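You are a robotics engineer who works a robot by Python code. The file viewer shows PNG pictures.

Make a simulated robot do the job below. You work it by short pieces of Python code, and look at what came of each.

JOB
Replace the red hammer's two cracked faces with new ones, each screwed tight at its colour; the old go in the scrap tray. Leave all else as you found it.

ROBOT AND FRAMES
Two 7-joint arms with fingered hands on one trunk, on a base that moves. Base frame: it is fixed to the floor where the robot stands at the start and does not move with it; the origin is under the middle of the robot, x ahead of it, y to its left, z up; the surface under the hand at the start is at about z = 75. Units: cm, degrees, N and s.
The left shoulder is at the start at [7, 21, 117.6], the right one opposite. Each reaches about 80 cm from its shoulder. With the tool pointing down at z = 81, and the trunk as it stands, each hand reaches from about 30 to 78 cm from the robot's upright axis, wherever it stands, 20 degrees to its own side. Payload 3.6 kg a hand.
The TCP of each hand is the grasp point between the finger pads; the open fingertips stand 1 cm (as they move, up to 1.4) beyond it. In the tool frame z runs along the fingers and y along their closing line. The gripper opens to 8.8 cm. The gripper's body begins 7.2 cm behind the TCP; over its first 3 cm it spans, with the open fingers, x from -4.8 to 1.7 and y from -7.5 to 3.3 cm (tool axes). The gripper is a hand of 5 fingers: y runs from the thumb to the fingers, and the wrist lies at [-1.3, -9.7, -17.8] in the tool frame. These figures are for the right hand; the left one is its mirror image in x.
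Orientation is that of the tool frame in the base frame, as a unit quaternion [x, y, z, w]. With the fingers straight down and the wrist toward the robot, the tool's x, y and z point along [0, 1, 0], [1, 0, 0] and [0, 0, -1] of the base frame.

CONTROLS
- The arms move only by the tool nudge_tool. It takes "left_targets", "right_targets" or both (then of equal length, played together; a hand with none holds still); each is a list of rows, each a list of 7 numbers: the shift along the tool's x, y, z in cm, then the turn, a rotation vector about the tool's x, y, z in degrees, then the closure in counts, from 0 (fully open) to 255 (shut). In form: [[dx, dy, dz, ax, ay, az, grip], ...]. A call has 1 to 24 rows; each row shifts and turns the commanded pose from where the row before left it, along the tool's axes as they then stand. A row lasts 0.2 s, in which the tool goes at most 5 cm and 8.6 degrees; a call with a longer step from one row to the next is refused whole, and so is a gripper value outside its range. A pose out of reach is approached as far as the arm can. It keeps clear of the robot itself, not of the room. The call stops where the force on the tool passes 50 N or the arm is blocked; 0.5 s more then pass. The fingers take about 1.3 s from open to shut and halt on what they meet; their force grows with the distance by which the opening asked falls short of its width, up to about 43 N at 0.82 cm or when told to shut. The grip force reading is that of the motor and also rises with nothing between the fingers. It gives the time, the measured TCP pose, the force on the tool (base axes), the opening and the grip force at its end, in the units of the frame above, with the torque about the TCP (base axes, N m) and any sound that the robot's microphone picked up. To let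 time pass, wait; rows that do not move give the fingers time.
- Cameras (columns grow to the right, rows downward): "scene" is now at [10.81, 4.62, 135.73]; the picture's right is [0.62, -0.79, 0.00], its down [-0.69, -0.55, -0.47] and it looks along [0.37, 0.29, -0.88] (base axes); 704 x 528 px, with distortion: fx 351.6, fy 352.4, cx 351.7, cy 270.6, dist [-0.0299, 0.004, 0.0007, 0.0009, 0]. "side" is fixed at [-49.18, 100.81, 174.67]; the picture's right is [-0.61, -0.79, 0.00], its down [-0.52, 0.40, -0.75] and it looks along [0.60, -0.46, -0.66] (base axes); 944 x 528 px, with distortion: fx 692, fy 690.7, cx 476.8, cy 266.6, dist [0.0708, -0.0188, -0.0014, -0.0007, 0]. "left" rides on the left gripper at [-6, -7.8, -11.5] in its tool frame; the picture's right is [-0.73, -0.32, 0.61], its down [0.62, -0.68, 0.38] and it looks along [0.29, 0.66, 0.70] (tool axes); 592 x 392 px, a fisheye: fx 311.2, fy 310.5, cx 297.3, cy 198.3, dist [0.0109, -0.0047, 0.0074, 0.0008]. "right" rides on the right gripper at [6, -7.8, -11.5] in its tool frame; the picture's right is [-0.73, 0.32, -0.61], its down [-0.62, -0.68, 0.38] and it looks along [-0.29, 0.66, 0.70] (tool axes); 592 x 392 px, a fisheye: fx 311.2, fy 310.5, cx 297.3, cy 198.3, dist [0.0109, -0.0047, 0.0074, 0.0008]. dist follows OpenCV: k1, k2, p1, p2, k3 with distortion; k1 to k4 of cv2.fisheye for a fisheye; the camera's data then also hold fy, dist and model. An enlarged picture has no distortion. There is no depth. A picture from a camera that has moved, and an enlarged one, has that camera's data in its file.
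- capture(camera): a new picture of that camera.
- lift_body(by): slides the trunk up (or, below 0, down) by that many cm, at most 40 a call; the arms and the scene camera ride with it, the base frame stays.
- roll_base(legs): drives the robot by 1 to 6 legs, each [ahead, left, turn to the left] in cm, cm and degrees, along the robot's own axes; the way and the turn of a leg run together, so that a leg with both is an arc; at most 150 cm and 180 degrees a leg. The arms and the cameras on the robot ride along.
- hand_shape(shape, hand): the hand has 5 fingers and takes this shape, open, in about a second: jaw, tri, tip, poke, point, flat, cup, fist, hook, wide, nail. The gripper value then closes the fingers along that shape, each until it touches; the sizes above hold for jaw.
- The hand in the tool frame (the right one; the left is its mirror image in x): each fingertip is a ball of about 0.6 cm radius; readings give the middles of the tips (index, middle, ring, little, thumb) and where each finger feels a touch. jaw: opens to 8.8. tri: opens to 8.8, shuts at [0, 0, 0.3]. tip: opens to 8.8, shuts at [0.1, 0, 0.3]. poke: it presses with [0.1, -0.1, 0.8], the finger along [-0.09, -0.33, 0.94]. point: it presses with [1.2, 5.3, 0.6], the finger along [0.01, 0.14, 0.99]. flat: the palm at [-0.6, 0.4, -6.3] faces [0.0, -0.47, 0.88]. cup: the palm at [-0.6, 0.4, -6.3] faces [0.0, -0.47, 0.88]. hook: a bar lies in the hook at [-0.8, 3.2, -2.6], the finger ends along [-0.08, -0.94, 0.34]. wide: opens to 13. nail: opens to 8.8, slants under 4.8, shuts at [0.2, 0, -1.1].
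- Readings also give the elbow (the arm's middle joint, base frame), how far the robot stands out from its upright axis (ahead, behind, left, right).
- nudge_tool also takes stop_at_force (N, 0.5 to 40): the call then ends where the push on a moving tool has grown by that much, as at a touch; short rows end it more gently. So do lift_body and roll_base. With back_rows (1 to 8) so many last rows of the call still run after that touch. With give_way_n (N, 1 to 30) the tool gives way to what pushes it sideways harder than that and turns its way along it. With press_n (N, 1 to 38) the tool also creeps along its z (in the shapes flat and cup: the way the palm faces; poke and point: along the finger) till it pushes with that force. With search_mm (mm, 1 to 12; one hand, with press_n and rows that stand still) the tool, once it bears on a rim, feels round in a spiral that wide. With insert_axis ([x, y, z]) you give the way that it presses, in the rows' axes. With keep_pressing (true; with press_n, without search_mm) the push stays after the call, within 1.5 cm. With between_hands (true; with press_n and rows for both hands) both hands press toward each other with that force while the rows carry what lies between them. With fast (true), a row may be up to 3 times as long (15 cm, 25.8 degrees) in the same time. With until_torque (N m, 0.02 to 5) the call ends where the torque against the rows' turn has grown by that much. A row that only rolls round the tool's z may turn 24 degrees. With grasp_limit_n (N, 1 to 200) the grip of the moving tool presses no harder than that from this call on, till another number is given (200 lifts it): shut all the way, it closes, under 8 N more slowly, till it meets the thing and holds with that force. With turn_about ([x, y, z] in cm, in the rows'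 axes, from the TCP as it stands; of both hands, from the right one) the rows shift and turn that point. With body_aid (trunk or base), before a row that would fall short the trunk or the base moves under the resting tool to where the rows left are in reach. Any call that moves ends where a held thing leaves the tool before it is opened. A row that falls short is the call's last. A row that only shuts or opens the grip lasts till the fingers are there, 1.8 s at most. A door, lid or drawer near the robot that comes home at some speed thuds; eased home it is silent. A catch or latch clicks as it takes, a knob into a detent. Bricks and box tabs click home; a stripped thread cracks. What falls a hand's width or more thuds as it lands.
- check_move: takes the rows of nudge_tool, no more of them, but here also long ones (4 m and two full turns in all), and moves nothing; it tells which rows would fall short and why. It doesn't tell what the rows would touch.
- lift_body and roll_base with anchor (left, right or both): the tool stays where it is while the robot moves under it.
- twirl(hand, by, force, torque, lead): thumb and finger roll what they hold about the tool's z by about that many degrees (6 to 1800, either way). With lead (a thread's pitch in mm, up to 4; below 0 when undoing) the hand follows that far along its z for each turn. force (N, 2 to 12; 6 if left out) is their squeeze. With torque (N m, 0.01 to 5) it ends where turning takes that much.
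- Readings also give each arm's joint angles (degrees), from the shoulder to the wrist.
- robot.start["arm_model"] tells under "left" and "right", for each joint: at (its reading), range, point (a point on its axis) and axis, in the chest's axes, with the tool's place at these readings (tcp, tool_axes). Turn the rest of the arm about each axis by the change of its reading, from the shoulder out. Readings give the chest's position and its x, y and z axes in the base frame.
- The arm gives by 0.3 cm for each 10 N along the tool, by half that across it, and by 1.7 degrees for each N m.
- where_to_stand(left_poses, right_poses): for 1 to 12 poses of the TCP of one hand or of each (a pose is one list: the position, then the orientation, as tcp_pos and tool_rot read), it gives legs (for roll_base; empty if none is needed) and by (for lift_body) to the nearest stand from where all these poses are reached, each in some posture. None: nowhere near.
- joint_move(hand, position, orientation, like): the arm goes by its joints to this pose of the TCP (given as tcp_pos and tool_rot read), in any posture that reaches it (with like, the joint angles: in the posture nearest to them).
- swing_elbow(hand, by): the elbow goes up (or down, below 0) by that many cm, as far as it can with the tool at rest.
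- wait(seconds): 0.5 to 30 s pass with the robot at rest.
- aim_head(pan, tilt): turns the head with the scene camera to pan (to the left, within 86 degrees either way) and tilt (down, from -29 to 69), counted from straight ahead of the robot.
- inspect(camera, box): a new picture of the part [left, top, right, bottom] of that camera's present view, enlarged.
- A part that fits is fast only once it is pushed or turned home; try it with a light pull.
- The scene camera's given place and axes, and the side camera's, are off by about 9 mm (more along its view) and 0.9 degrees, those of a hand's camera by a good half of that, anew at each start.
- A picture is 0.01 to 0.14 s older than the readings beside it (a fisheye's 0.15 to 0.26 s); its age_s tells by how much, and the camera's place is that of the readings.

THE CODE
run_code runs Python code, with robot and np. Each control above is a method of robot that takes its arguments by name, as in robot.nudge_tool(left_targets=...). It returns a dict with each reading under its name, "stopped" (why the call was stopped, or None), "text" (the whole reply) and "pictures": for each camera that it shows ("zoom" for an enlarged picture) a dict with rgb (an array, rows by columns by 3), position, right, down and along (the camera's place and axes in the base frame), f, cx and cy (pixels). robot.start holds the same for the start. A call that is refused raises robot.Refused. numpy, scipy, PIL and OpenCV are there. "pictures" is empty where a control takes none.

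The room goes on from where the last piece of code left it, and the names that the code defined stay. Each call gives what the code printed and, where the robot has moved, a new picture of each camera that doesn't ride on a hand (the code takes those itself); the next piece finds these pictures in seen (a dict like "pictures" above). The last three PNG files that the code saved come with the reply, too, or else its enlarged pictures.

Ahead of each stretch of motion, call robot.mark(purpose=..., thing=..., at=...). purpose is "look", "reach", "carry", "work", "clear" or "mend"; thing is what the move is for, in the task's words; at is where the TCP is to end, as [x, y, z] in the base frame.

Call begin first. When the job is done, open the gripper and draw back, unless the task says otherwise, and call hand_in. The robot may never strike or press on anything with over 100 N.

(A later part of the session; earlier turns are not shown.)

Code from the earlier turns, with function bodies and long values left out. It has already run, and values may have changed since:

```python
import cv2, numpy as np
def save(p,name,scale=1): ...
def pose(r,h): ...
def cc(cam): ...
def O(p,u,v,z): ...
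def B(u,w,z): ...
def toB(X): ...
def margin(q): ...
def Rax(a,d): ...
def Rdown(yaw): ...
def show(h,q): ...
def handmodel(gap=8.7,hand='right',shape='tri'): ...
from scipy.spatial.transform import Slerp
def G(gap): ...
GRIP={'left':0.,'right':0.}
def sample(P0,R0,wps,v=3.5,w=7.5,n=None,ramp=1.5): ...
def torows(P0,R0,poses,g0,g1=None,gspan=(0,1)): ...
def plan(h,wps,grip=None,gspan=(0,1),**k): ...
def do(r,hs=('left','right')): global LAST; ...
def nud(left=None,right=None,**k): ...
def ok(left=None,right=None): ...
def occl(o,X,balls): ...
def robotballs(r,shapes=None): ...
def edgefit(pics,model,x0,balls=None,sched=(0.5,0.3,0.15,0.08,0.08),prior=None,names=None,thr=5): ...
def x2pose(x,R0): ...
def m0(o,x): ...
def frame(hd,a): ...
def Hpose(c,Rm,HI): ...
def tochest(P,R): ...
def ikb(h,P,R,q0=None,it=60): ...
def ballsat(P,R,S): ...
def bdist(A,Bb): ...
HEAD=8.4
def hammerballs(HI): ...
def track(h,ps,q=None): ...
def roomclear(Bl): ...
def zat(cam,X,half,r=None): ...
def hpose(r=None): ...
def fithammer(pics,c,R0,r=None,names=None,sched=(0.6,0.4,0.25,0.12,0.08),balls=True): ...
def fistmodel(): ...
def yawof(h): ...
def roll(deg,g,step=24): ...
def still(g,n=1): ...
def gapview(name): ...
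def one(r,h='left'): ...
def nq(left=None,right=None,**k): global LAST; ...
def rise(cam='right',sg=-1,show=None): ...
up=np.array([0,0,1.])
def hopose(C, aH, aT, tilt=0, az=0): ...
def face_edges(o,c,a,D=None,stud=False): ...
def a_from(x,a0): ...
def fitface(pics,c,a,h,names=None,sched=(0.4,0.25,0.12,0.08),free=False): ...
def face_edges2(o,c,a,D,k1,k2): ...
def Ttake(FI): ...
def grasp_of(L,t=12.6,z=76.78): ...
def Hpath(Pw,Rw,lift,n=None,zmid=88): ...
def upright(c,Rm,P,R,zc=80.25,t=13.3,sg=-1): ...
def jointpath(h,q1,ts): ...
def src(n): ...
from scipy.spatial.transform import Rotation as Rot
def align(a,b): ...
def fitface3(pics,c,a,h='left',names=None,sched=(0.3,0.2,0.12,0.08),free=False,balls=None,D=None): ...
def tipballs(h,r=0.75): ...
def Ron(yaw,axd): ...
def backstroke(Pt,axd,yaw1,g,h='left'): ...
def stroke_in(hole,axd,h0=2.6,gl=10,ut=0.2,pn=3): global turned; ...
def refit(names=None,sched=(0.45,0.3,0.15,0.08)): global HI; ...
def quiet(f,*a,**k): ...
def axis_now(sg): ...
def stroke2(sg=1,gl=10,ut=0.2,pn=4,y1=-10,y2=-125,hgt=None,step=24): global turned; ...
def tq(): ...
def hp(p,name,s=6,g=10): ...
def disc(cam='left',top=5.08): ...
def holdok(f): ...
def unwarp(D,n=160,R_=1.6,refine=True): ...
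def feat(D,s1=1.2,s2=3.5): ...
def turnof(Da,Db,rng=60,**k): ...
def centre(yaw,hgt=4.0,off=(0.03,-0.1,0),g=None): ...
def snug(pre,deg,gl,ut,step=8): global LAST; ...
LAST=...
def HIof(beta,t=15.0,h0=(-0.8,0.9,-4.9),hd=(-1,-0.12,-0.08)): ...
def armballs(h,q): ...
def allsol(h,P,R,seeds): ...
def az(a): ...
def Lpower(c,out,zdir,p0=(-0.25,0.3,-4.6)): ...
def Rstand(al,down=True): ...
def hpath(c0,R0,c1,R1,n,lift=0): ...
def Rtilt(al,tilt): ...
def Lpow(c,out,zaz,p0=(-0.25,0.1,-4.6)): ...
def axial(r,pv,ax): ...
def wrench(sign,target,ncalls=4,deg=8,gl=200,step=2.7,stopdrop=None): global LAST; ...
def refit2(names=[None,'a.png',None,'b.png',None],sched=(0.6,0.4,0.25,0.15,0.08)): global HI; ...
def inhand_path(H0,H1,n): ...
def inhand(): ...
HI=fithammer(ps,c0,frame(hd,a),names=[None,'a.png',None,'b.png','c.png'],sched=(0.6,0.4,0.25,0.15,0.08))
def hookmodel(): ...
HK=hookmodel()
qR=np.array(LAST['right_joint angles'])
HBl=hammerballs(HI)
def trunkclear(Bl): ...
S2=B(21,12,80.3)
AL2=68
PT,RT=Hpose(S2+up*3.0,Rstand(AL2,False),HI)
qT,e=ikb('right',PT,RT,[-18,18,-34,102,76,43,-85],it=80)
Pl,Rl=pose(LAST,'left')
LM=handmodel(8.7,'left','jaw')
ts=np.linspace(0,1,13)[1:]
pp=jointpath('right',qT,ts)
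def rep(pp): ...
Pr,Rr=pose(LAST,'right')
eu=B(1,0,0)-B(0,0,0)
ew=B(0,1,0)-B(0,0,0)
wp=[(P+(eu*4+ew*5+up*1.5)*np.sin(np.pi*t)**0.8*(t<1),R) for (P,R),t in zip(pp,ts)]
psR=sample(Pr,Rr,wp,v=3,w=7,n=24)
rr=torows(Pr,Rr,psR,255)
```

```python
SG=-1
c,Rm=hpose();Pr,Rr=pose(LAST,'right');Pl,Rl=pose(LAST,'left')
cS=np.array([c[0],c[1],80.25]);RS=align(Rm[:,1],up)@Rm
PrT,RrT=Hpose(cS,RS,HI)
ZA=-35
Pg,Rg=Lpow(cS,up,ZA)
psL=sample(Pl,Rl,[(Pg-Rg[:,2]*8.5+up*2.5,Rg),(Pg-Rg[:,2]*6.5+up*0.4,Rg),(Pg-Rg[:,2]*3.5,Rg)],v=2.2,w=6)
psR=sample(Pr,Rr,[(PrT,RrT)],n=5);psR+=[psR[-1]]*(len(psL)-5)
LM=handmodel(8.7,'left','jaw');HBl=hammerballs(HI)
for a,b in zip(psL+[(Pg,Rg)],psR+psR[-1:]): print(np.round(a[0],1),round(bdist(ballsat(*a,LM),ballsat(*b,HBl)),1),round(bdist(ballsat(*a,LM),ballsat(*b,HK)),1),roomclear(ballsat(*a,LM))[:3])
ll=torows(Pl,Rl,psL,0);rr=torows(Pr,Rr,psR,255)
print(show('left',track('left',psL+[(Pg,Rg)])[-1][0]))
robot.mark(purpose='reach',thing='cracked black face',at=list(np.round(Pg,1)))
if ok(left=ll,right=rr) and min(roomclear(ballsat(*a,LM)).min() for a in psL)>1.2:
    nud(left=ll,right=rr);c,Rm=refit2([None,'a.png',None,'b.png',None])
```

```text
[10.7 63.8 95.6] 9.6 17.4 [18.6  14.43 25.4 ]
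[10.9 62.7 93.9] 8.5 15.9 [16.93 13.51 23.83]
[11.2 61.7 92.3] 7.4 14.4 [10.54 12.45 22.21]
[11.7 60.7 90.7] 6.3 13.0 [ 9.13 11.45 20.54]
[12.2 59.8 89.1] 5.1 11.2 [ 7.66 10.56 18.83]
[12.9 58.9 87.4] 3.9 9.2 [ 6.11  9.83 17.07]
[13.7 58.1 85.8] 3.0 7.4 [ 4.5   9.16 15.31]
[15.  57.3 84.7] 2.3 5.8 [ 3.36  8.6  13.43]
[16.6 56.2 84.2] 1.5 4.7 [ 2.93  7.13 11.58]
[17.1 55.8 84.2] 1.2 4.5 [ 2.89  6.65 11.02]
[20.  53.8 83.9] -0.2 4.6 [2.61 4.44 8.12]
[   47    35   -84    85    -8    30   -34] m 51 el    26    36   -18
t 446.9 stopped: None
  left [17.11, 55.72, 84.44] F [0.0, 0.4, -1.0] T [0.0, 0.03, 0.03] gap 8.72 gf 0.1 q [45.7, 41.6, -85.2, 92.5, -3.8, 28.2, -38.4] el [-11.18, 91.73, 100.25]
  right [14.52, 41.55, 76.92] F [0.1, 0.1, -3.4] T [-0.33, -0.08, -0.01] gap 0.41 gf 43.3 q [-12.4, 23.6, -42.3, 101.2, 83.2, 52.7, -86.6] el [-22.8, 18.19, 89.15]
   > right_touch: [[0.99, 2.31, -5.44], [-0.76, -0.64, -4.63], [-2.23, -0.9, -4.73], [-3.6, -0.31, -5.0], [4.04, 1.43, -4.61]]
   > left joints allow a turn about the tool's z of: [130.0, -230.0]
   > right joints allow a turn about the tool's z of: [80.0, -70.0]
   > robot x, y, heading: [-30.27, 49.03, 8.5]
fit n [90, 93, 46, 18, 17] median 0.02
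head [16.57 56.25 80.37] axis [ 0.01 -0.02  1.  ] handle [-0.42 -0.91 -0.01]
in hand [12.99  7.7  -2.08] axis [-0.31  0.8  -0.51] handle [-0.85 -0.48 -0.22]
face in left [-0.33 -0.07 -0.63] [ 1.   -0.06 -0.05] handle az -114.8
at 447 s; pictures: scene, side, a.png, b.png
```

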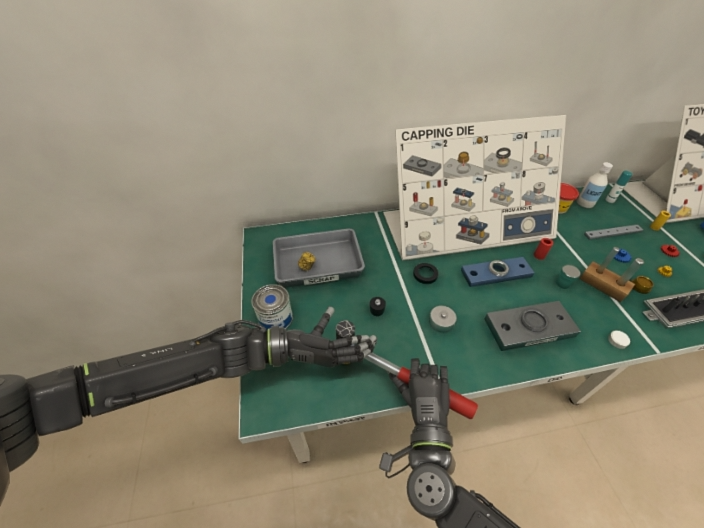

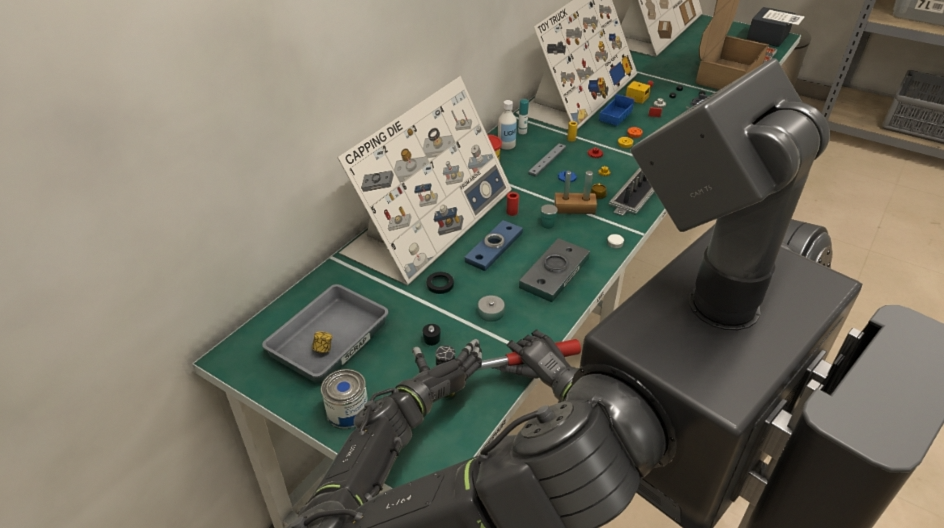

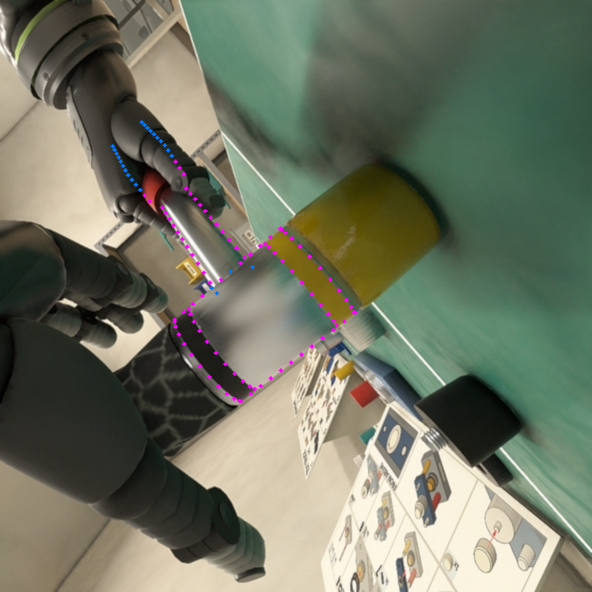

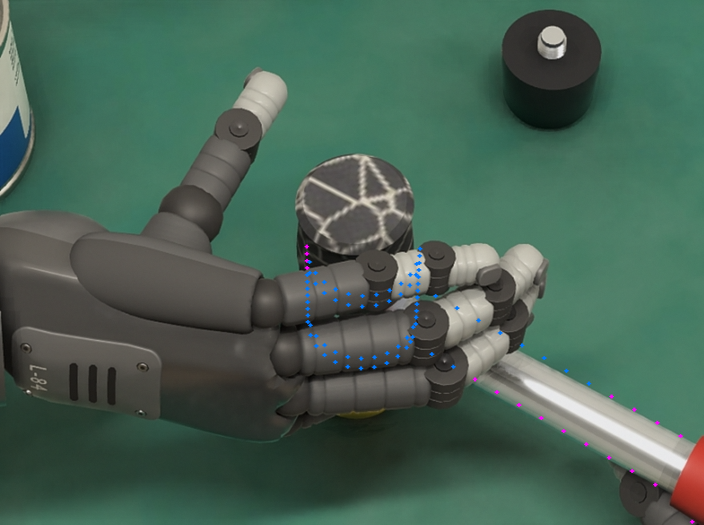

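```python
rows=[[-0.05,-0.08,1.35,0,0,0,0],[-0.05,-0.07,1.35,0,0,0,0],[0,0,0.8,0,0,0,0],[0,0,0.35,0,0,0,0]]+still(255)
if ok(left=rows):
    r=nq(left=rows,grasp_limit_n=200)
    c,Rm=refit2(None)
    P,R=pose(LAST,'left');f=R.T@(c+Rm[:,1]*3.8-P)
    if r.get('left_touch') and abs(f[2]+4.55)<0.5:
        robot.mark(purpose='work',thing='cracked black face',at=[21,55.5,84])
        wrench(-1,0.9,ncalls=6,deg=5,step=2.5,stopdrop=0.45)
        c,Rm=refit2()
```

```text
t 452.5 None [20.47, 53.65, 83.91] F [1.0, 2.4, 1.1] T [0.05, -0.02, -0.1] gap 0.13 touch [[-0.79, 2.13, -4.91], [0.83, 1.91, -4.67], None, None, [-0.16, -1.03, -3.66]] yaw -134 elz 99.8 | rightF [-0.7, -3.2, -6.3] []
fit n [86, 85, 43, 40, 46] median 0.021
head [16.25 56.24 80.31] axis [ 0.02 -0.02  1.  ] handle [-0.39 -0.92 -0.01]
in hand [13.05  7.52 -2.32] axis [-0.31  0.8  -0.51] handle [-0.87 -0.46 -0.2 ]
face in left [-0.18  0.32 -4.84] [ 1.   -0.07 -0.05] handle az -113.1
start torque 0.03
t 453.4 turned 4.6 axial 0.41 None F [-1.4, 1.0, 1.1] T [0.05, 0.01, -0.42] rF [1.1, -1.4, -6.0] [[-0.89, 2.1, -5.02], [0.79, 2.01, -4.72], None, None, [-0.21, -0.95, -3.72]] 43.2 []
t 454.3 turned 9.5 axial 0.34 None F [-0.2, 2.7, 1.1] T [0.05, 0.02, -0.46] rF [-1.1, -2.7, -6.2] [[-0.73, 2.05, -5.02], [0.83, 2.0, -4.71], None, None, [-0.25, -0.87, -3.72]] 42.5 []
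t 455.3 turned 14.7 axial 0.27 None F [-1.0, 2.1, 1.9] T [-0.01, 0.04, -0.35] rF [0.8, -2.7, -6.5] [[-0.76, 2.08, -4.83], [0.76, 2.01, -4.7], None, None, [-0.15, -0.98, -3.62]] 42.8 []
t 456.3 turned 19.6 axial 0.20 None F [-0.4, 4.2, 1.9] T [0.0, 0.09, -0.4] rF [0.0, -3.7, -7.4] [[-0.76, 2.12, -4.92], [0.79, 1.94, -4.65], None, None, [-0.24, -0.93, -3.72]] 43.3 []
t 457.3 turned 24.4 axial 0.13 None F [1.1, 4.6, 0.7] T [-0.04, 0.05, -0.36] rF [-0.7, -4.7, -5.9] [[-0.75, 2.12, -4.9], [0.77, 1.97, -4.69], None, None, [-0.26, -1.46, -4.63]] 43.1 []
fit n [92, 90, 41, 34, 28] median 0.019
head [16.1  56.14 80.47] axis [ 0.03 -0.03  1.  ] handle [-0.39 -0.92 -0.01]
in hand [12.93  7.45 -2.45] axis [-0.32  0.81 -0.5 ] handle [-0.86 -0.46 -0.2 ]
face in left [ 0.    0.55 -4.73] [ 1.   -0.06 -0.05] handle az -113.1
at 457 s; pictures: scene, side, a.png, b.png
```

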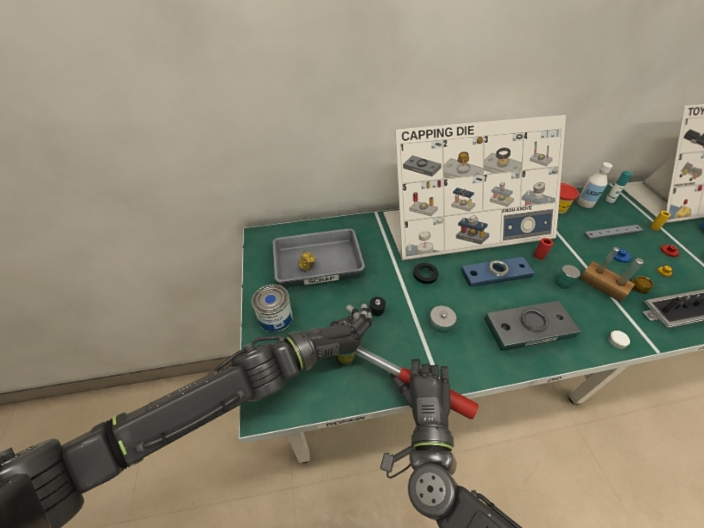

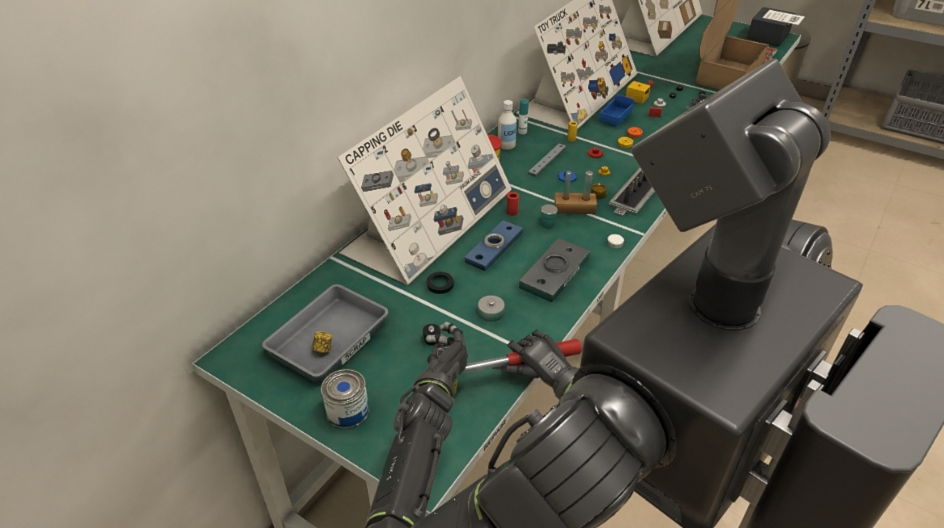

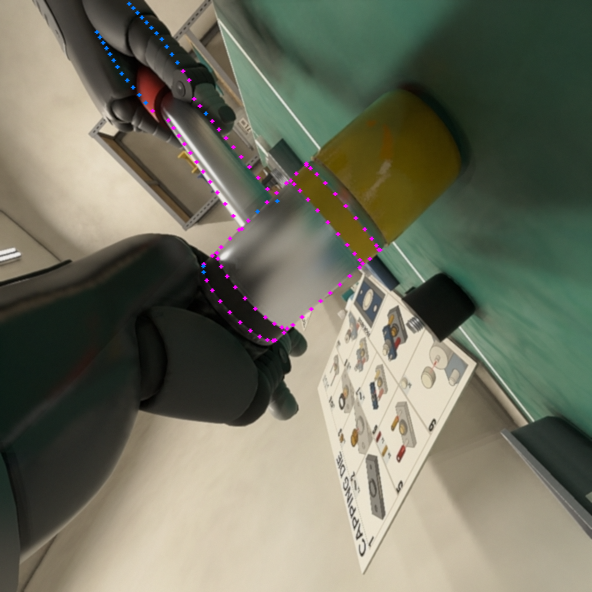

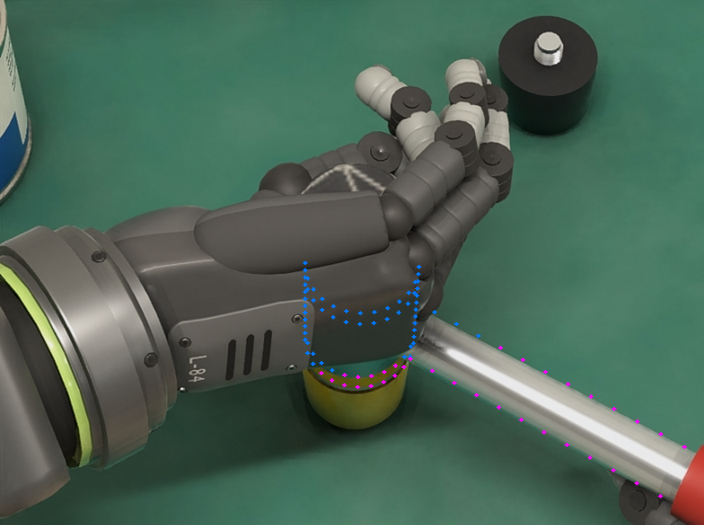

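```python
c,Rm=hpose();Pl,Rl=pose(LAST,'left');ad=-Rm[:,1]
Rt=Ron(-125,ad);Pt=c-ad*4.2
psL=sample(Pl,Rl,[(Pl+up*4.5,Rl),(Pt+up*5.5+az(-10)*1.5,Slerp([0,1],Rot.from_matrix([Rl,Rt]))(0.6).as_matrix()),(Pt+up*4.0,Rt)],v=2.5,w=8)
ll=still(G(5.5))+torows(Pl,Rl,psL,G(5.5))
LM=handmodel(5.5,'left','jaw');Pr,Rr=pose(LAST,'right');HBl=hammerballs(HI)
print([round(min(bdist(ballsat(*a,LM),ballsat(Pr,Rr,HBl)),bdist(ballsat(*a,LM),ballsat(Pr,Rr,HK))),1) for a in psL],len(ll))
tr=track('left',psL);print(LAST['left_joint angles'],show('left',tr[-1][0]),min(margin(q) for q,e in tr))
robot.mark(purpose='reach',thing='cracked black face',at=list(np.round(Pt,1)))
if ok(left=ll):
    nud(left=ll);do(robot.hand_shape(shape='tri',hand='left'),['left']);GRIP['left']=0
    c,Rm=refit2([None,'a.png',None,'b.png',None])
```

```text
[np.float64(-0.8), np.float64(0.2), np.float64(2.0), np.float64(2.8), np.float64(3.2), np.float64(3.4), np.float64(3.3), np.float64(3.2), np.float64(3.2), np.float64(3.2), np.float64(3.2), np.float64(3.0), np.float64(2.8), np.float64(2.6), np.float64(2.5)] 16
[25.6, 33.6, -62.5, 97.5, -3.4, 2.5, -49.6] [   85    20  -103    77   126   -66   -80] m 15 el    36    29    -3 14.922768472557507
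t 462.5 stopped: None
  left [16.24, 55.91, 88.63] F [0.5, 0.2, -0.2] T [0.01, 0.04, -0.01] gap 5.44 gf 0.1 q [84.9, 20.7, -102.4, 78.7, 125.1, -65.0, -77.8] el [1.57, 83.5, 114.22]
   > right_touch: [[1.0, 2.27, -5.36], [-0.78, -0.82, -4.74], [-2.14, -0.91, -4.78], [-3.48, -0.39, -4.99], [4.05, 1.38, -4.58]]
   > left joints allow a turn about the tool's z of: [40.0, -50.0]
   > robot x, y, heading: [-30.27, 49.03, 8.5]
t 463.4 stopped: None
  left [16.26, 55.93, 88.63] F [0.4, 0.2, -0.5] T [0.03, -0.02, 0.03] gap 7.97 gf 0.0 q [84.9, 20.7, -102.4, 78.7, 125.0, -64.9, -77.7] el [1.57, 83.5, 114.22]
   > right_touch: [[0.92, 2.38, -5.41], [-0.87, -0.87, -4.61], [-2.19, -0.88, -4.76], [-3.47, -0.38, -4.99], [3.99, 1.45, -4.56]]
   > robot x, y, heading: [-30.27, 49.02, 8.5]
fit n [83, 88, 45, 80, 15] median 0.02
head [16.22 56.36 80.35] axis [-0.  0.  1.] handle [-0.39 -0.92 -0.  ]
in hand [13.12  7.42 -2.37] axis [-0.29  0.8  -0.53] handle [-0.87 -0.45 -0.21]
face in left [-0.1  -0.3   4.49] [-0.04 -0.01 -1.  ] handle az -113.2
at 464 s; pictures: scene, side, a.png, b.png
```

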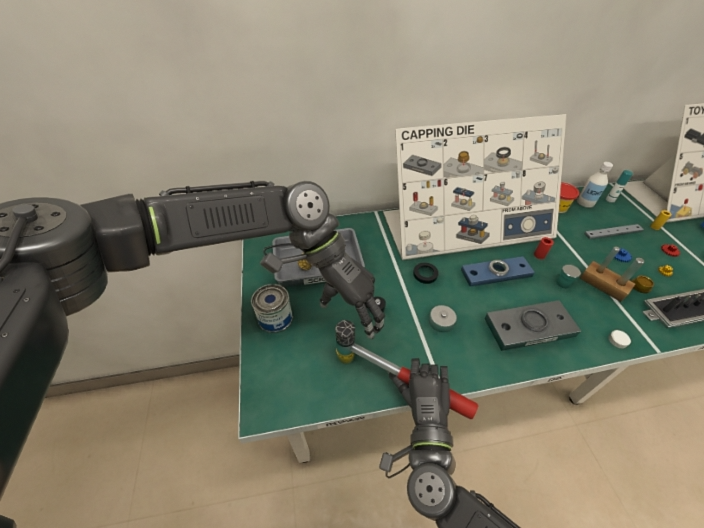

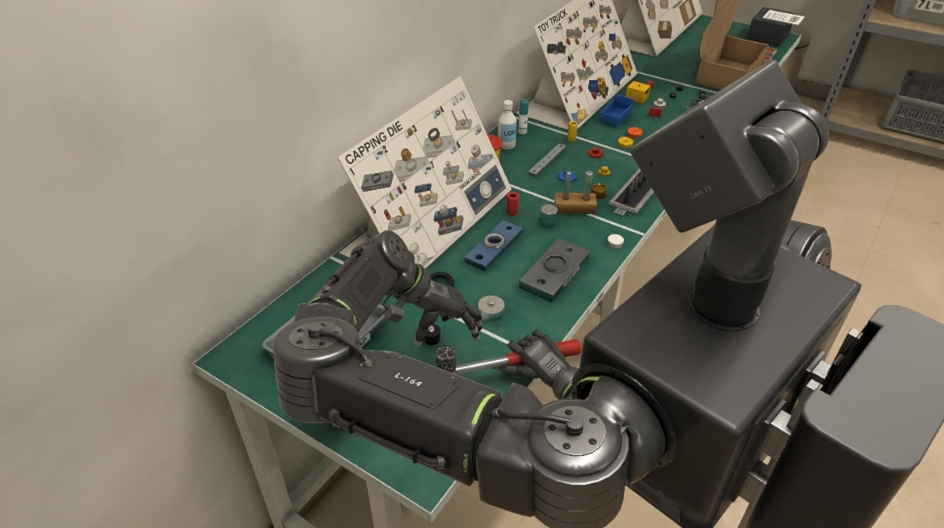

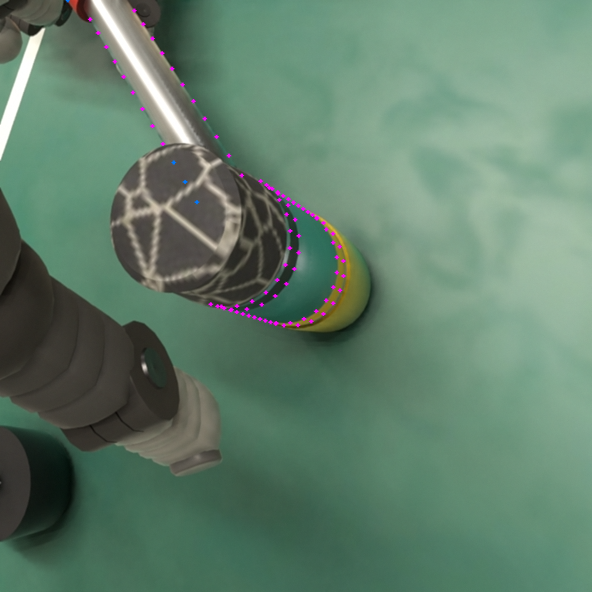

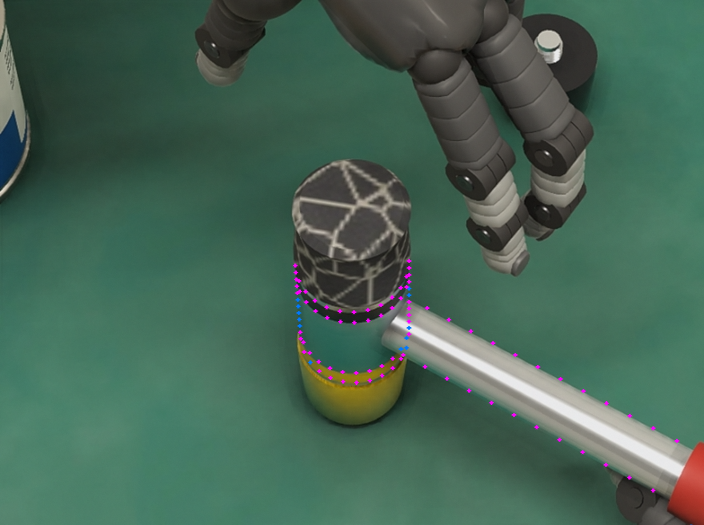

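```python
c,ad=axis_now(-1);GO=G(4.4)
Rt=Ron(-126,ad);Pt=c-ad*4.25-Rt@np.array([0.02,-0.08,0])
rows,pp=plan('left',[(Pt-ad*2.5,Rt),(Pt,Rt)],grip=GO,gspan=(0,0.8),v=1.4)
undone=25
def stroke_out(y1=-126,y2=-6,first=False,pre=[]):
    global undone
    y0=yawof('left')
    rows=([] if first else still(GO)+roll(y0-y1,GO))+pre+still(255)+roll(-(y2-(y0 if first else y1)),255)
    if not ok(left=rows): return False
    r=nq(left=rows,grasp_limit_n=10);undone+=y2-(y0 if first else y1)
    return not r['stopped'] and np.linalg.norm(r['left_force'])<7
if ok(left=rows):
    nq(left=rows)
    c,ad=axis_now(-1);P,R=pose(LAST,'left');d=R.T@(c-ad*4.25-P)-np.array([0.02,-0.08,0]);print('off',d)
    robot.mark(purpose='work',thing='cracked black face',at=list(np.round(Pt,1)))
    good=stroke_out(first=True,pre=[[*d,0,0,0,GO]] if np.linalg.norm(d)>0.15 else [])
    for k in range(5):
        if not good: break
        good=stroke_out()
print(undone)
c,Rm=refit2([None,'a.png',None,'b.png',None])
```

```text
t 469.3 None [16.07, 56.15, 84.58] F [0.0, -0.3, 0.3] T [0.01, 0.02, -0.05] gap 4.31 touch None yaw -126 elz 111.85 | rightF [0.1, 0.3, -5.3] []
off [-0.05 -0.05 -0.1 ]
t 472.4 None [16.09, 56.43, 84.65] F [2.2, 4.0, 0.3] T [0.02, 0.05, -0.03] gap 2.68 touch [[-0.66, 1.44, 0.41], [0.68, 1.44, 0.33], None, None, [-0.08, -1.95, 0.31]] yaw -6 elz 111.0 | rightF [-1.7, -2.6, -6.3] []
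t 478.5 None [16.05, 56.25, 84.65] F [0.2, 1.5, 1.1] T [0.01, 0.03, -0.04] gap 2.76 touch [[-0.74, 1.45, 0.26], [0.78, 1.5, 0.28], None, None, [-0.04, -1.74, 0.12]] yaw -6 elz 111.22 | rightF [-0.8, -2.3, -5.4] []
t 484.5 None [16.05, 56.19, 84.72] F [0.7, 0.1, 0.6] T [-0.01, 0.03, -0.03] gap 2.61 touch [[-0.61, 1.52, 0.38], [0.64, 1.58, 0.28], None, None, [0.13, -1.79, 0.28]] yaw -6 elz 111.06 | rightF [0.2, -0.2, -6.3] []
t 490.5 None [16.17, 56.38, 84.62] F [-0.2, 1.0, 1.0] T [0.01, 0.07, -0.05] gap 2.51 touch [[-0.66, 1.45, 0.35], [0.6, 1.42, 0.35], None, None, [-0.1, -1.88, 0.36]] yaw -6 elz 110.61 | rightF [-0.6, -3.1, -6.4] []
t 496.5 None [16.1, 56.2, 84.72] F [0.1, 0.6, 0.5] T [0.01, -0.01, -0.05] gap 2.83 touch [[-0.65, 1.55, 0.33], [0.58, 1.52, 0.3], None, None, [0.06, -1.72, 0.13]] yaw -6 elz 110.47 | rightF [0.2, -0.4, -5.5] []
t 502.8 None [16.08, 56.19, 84.7] F [0.3, 1.1, 1.4] T [0.04, 0.05, 0.01] gap 2.66 touch [[-0.64, 1.53, 0.29], [0.52, 1.57, 0.28], None, None, [0.1, -1.79, 0.27]] yaw -6 elz 111.4 | rightF [-0.5, -0.5, -6.1] []
745.1651285930026
fit n [70, 50, 42, 18, 21] median 0.017
head [16.12 56.5  80.14] axis [-0.01  0.    1.  ] handle [-0.37 -0.93 -0.  ]
in hand [13.39  7.41 -2.25] axis [-0.29  0.79 -0.54] handle [-0.87 -0.45 -0.19]
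face in left [ 0.34 -0.02  0.76] [-0.    0.01 -1.  ] handle az -111.9
at 503 s; pictures: scene, side, a.png, b.png
```

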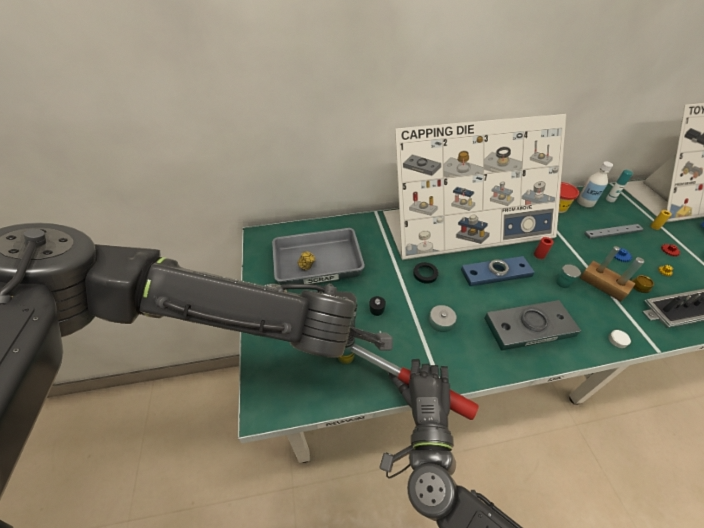

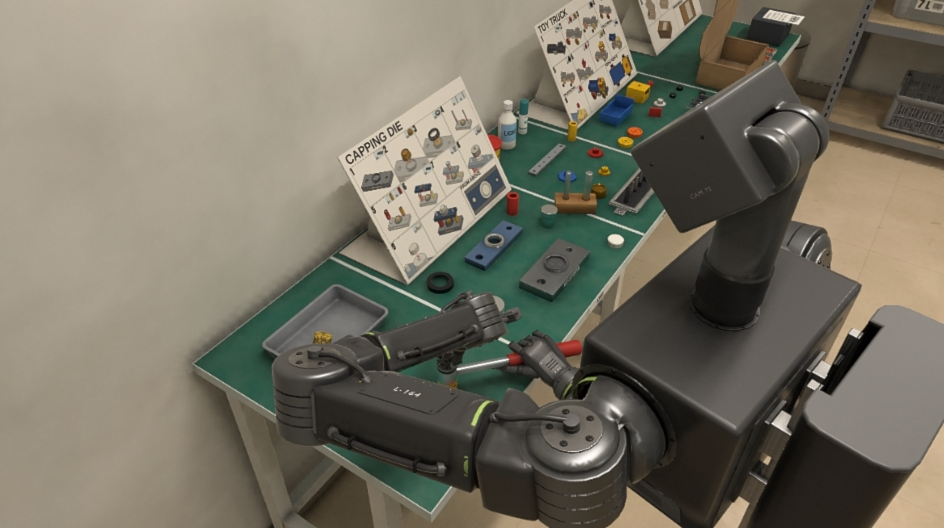

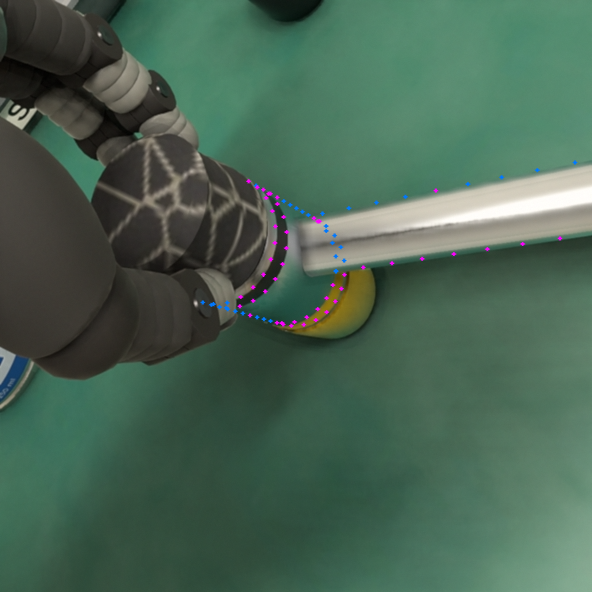

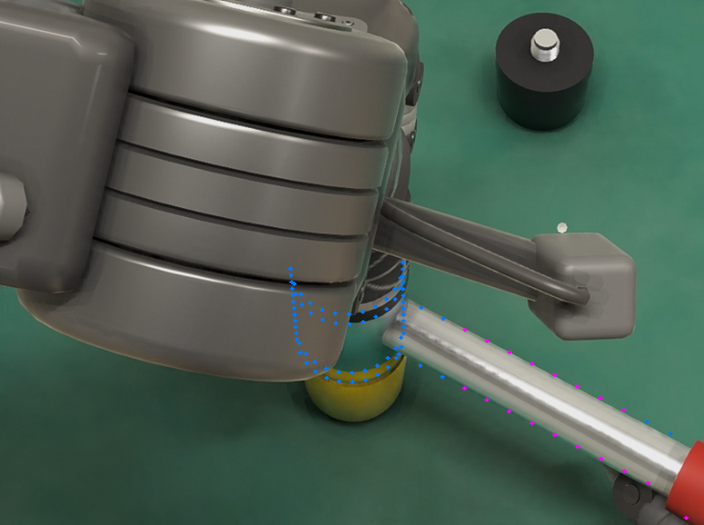

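```python
for k in range(6):
    good=stroke_out(-128,-3)
    if not good: break
print(undone)
if good:
    r=nq(left=[[0,0,-0.3,0,0,0,255]]*4,stop_at_force=3)
zl=zat('left',c+up*2.5,6);save(zl,'l.png');zr=zat('right',c+up*2.5,6);save(zr,'r.png');zd=zat('side',c+up*2.5,7);save(zd,'d.png')
```

```text
t 508.7 None [16.13, 56.25, 84.74] F [-0.3, 1.4, 0.8] T [0.04, 0.03, -0.05] gap 2.52 touch [[-0.68, 1.37, 0.3], [0.72, 1.32, 0.29], None, None, [0.16, -1.89, 0.28]] yaw -3 elz 111.24 | rightF [0.1, -0.9, -6.4] []
t 515.0 None [16.15, 56.19, 84.67] F [-1.2, 1.4, 2.1] T [0.04, 0.01, -0.03] gap 2.57 touch [[-0.7, 1.47, 0.34], [0.6, 1.49, 0.28], None, None, [-0.12, -1.79, 0.29]] yaw -3 elz 108.84 | rightF [1.1, -1.9, -5.7] []
t 520.8 None [16.13, 56.17, 84.67] F [0.1, 1.3, 1.9] T [0.02, 0.01, -0.02] gap 2.54 touch [[-0.73, 1.46, 0.42], [0.6, 1.58, 0.24], None, None, [0.1, -1.81, 0.29]] yaw -3 elz 110.83 | rightF [0.8, -2.2, -6.1] []
t 526.7 None [15.98, 56.24, 84.72] F [0.0, 0.5, 0.4] T [0.02, 0.05, -0.05] gap 2.82 touch [[-0.58, 1.67, 0.3], [0.64, 1.58, 0.36], None, None, [0.07, -1.73, 0.2]] yaw -3 elz 109.27 | rightF [-0.8, -1.2, -5.9] []
t 532.9 None [16.11, 56.25, 84.64] F [-0.3, -0.2, 2.1] T [-0.01, 0.01, -0.01] gap 2.63 touch [[-0.56, 1.61, 0.44], [0.67, 1.6, 0.28], None, None, [-0.09, -1.75, 0.23]] yaw -3 elz 111.44 | rightF [0.5, 0.5, -5.9] []
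t 538.9 None [16.17, 56.38, 84.61] F [-1.3, -0.7, 0.0] T [0.04, 0.05, -0.01] gap 2.78 touch [[-0.65, 1.59, 0.25], [0.64, 1.6, 0.31], None, None, [-0.03, -1.72, 0.31]] yaw -3 elz 108.99 | rightF [0.7, 0.7, -5.9] []
1495.1651285930025
t 540.2 stopped in row 4 (left hand): the force on the tool changed by as much as was asked; the commanded pose now lies on the row's line, as far along as the tool got [15.99, 56.31, 85.05] F [0.4, -2.6, -0.4] T [0.03, -0.04, -0.05] gap 2.77 touch [[-0.58, 1.59, 0.23], [0.64, 1.57, 0.35], None, None, [-0.18, -1.68, 0.18]] yaw -3 elz 110.76 | rightF [-1.1, 1.7, -4.7] []
at 540 s; pictures: scene, side, l.png, r.png, d.png
```

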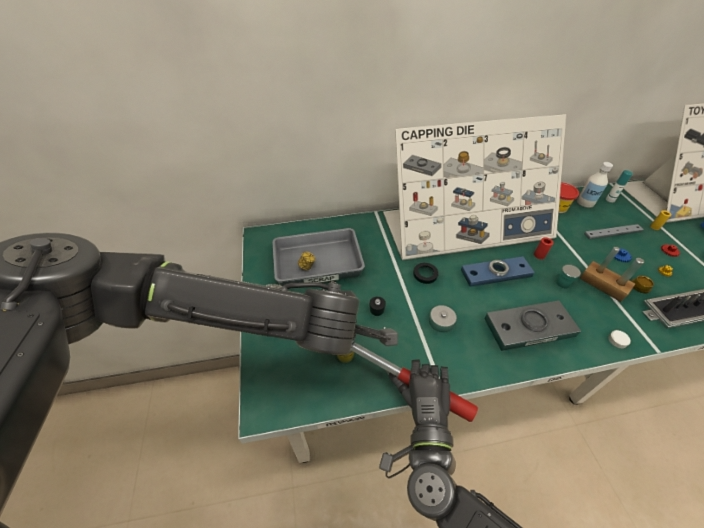

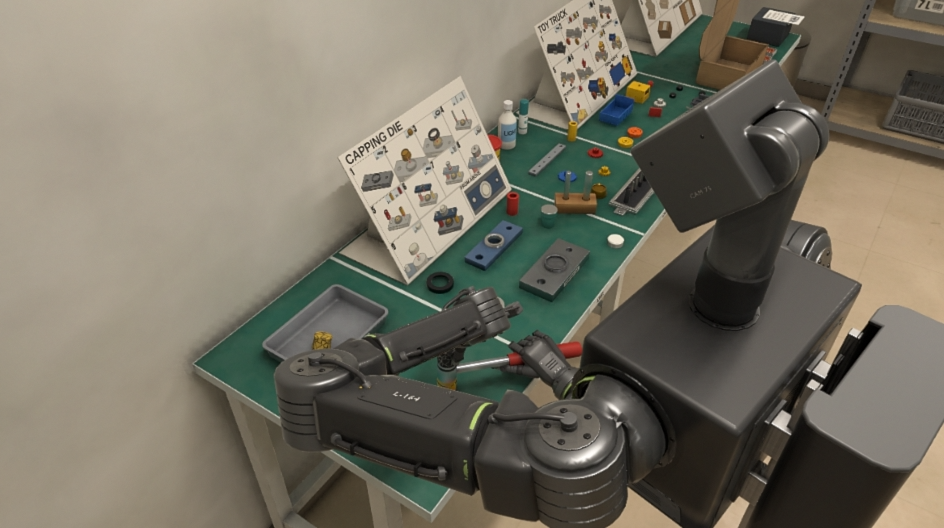

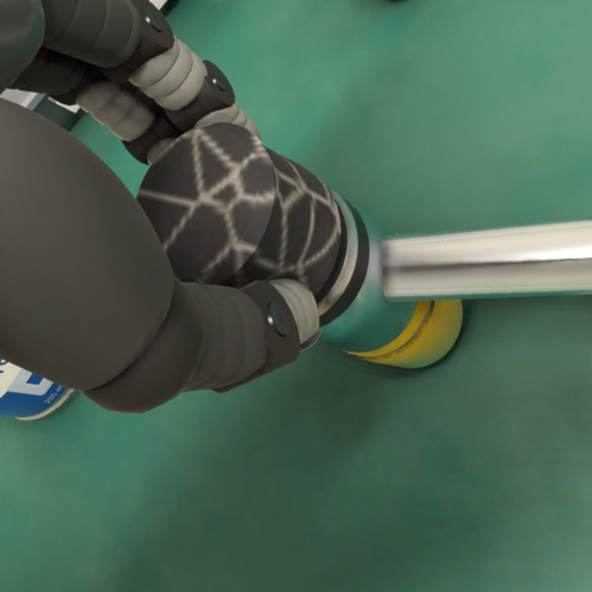

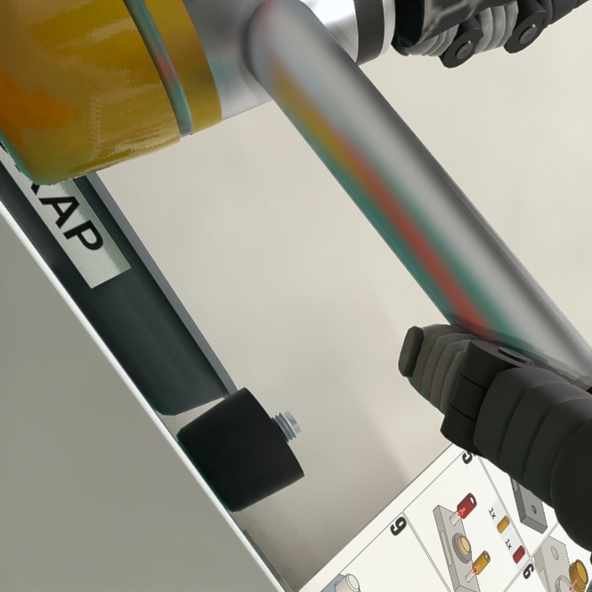

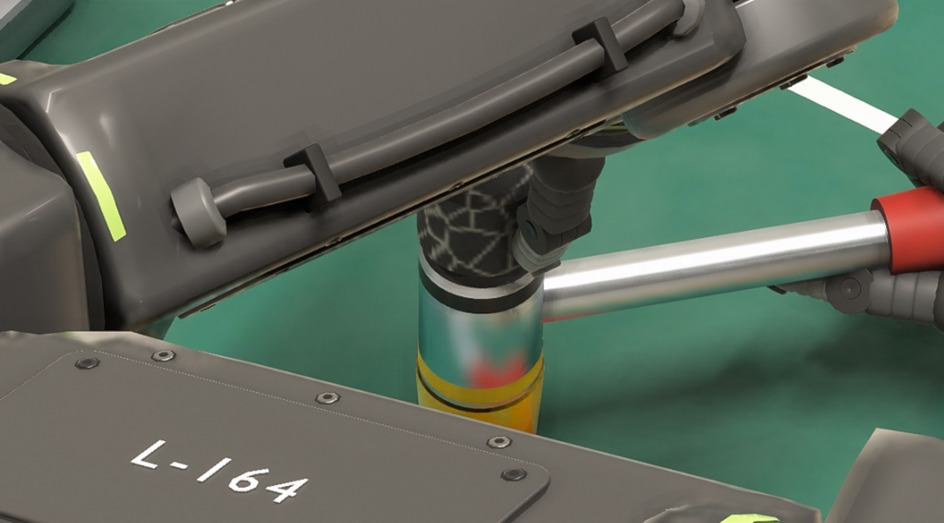

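```python
good=stroke_out(-126,-8,pre=[[0,0,0.2,0,0,0,GO]])
if good:
    r=nq(left=[[0,0,-0.35,0,0,0,255]]*4,stop_at_force=3.5)
zl=zat('left',c+up*2.5,6);save(zl,'l.png');zd=zat('side',c+up*2.5,7);save(zd,'d.png')
```

```text
t 546.8 None [16.08, 56.18, 84.71] F [-0.9, -5.7, 0.3] T [-0.04, 0.0, 0.01] gap 2.77 touch [[-0.57, 1.52, 0.29], [0.67, 1.59, 0.3], None, None, [-0.14, -1.63, 0.24]] yaw -8 elz 110.21 | rightF [0.5, 6.2, -3.8] []
t 548.1 None [16.11, 56.22, 86.28] F [0.1, -0.1, -0.6] T [0.01, -0.01, 0.0] gap 2.78 touch [[-0.59, 1.35, 0.32], [0.54, 1.72, 0.43], None, None, [0.27, -1.79, 0.29]] yaw -8 elz 113.69 | rightF [0.3, -0.6, -4.8] []
at 548 s; pictures: scene, side, l.png, d.png
```

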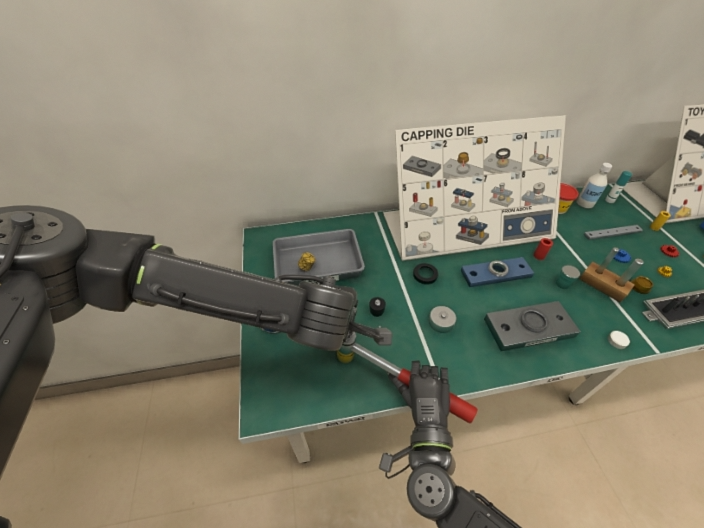

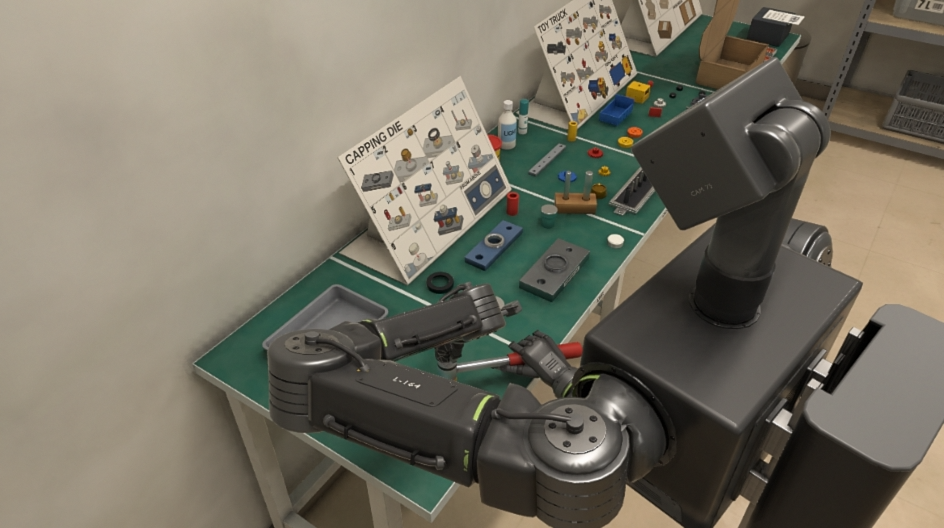

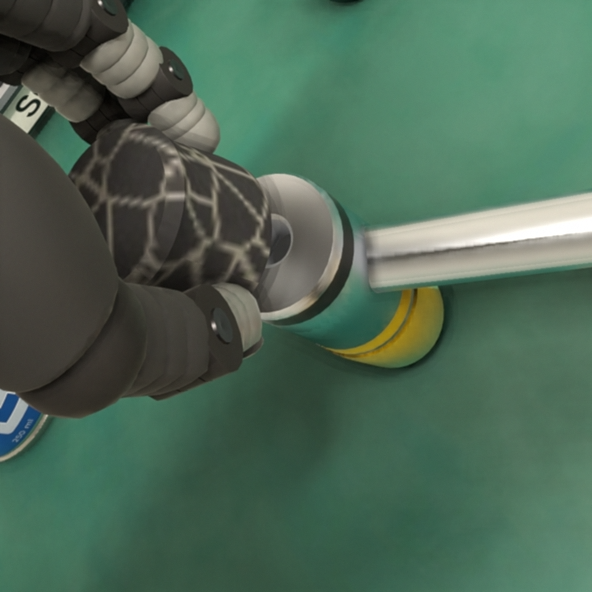

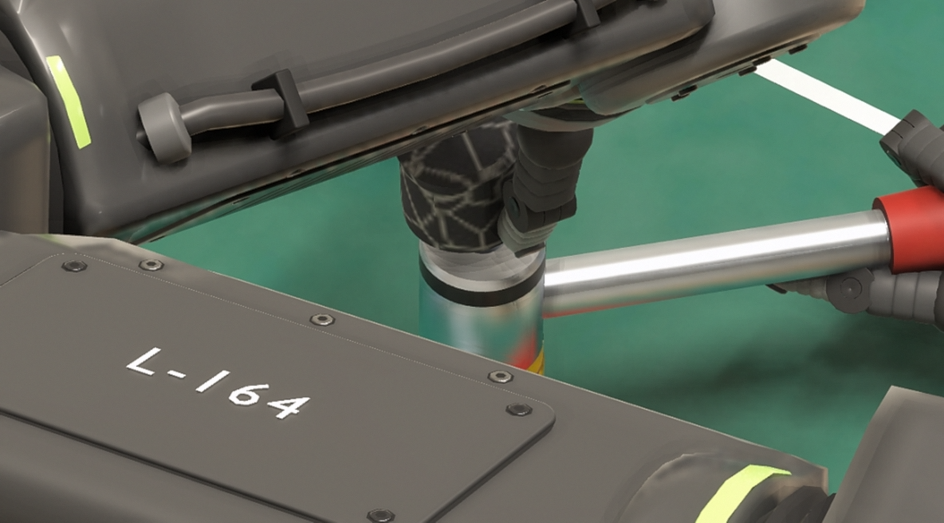

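```python
Pl,Rl=pose(LAST,'left')
Rt=Rdown(HEAD-25)@Rax([1,0,0],-12);Pt=B(22.5,37.5,77.9)
wp=[(Pl+up*2.5,Rl),(B(22.3,30,87.5),Rt),(Pt+up*5,Rt),(Pt,Rt)]
rows,psL=plan('left',wp,v=3.2)
LT=handmodel(3,'left','tri');Pr,Rr=pose(LAST,'right')
print(len(rows),[round(bdist(ballsat(*a,LT),ballsat(Pr,Rr,HBl)),1) for a in psL],show('left',track('left',psL)[-1][0]))
psn=cc('scene')
for nm,u,v,z in (('knob',443,314,77.6),('ring',425,272,75.6),('signL',403,260,75.3),('signLtop',396,131,97),('oldyellow',307,260,77),('plateL',487,316,77)): print(nm,np.round(toB(O(psn,u,v,z)),1))
print('cam at end',np.round(toB(Pt+Rt@np.array([-6.3,-8.7,-12.8])),1))
robot.mark(purpose='carry',thing='cracked black face',at=list(np.round(Pt,1)))
if ok(left=rows):
    nud(left=rows[:-2]);r=nq(left=rows[-2:],stop_at_force=3)
zs=zat('scene',Pt,10);save(zs,'s.png');zl=cc('left');save(zl,'l.png',1.5)
```

```text
13 [np.float64(0.5), np.float64(1.4), np.float64(1.8), np.float64(3.8), np.float64(6.4), np.float64(9.1), np.float64(10.6), np.float64(11.1), np.float64(11.6), np.float64(12.1), np.float64(11.2), np.float64(9.8), np.float64(9.5)] [   67     1   -95    22    90   -17    -5] m 20 el    35    18   -12
knob [42.8 16.8 77.6]
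ring [43.7 30.4 75.6]
signL [39.8 35.4 75.3]
signLtop [42.4 58.5 97. ]
oldyellow [16.5 38.3 77. ]
plateL [52. 15. 77.]
cam at end [21.2 24.7 88.6]
t 550.9 stopped: None
  left [40.57, 63.22, 82.09] F [-0.6, -0.3, -0.2] T [0.02, 0.07, 0.01] gap 2.61 gf 7.0 q [78.6, 7.2, -116.8, 41.0, 81.9, -15.3, 26.9] el [3.14, 76.6, 110.19]
   > left_touch: [[-0.59, 1.41, 0.35], [0.57, 1.78, 0.35], -, -, [0.1, -1.75, 0.31]]
   > right_touch: [[0.94, 2.21, -5.48], [-0.79, -0.9, -4.66], [-2.1, -1.13, -4.81], [-3.31, -0.82, -5.05], [3.97, 1.32, -4.71]]
   > left joints allow a turn about the tool's z of: [0.0, 0.0]
   > robot x, y, heading: [-30.27, 49.03, 8.5]
t 553.2 None [40.65, 63.16, 77.83] F [0.8, -0.6, -0.1] T [0.0, 0.02, 0.01] gap 2.61 touch [[-0.61, 1.38, 0.37], [0.64, 1.82, 0.36], None, None, [0.14, -1.72, 0.28]] yaw -25 elz 105.69 | rightF [0.3, 0.6, -3.8] []
at 553 s; pictures: scene, side, s.png, l.png
```

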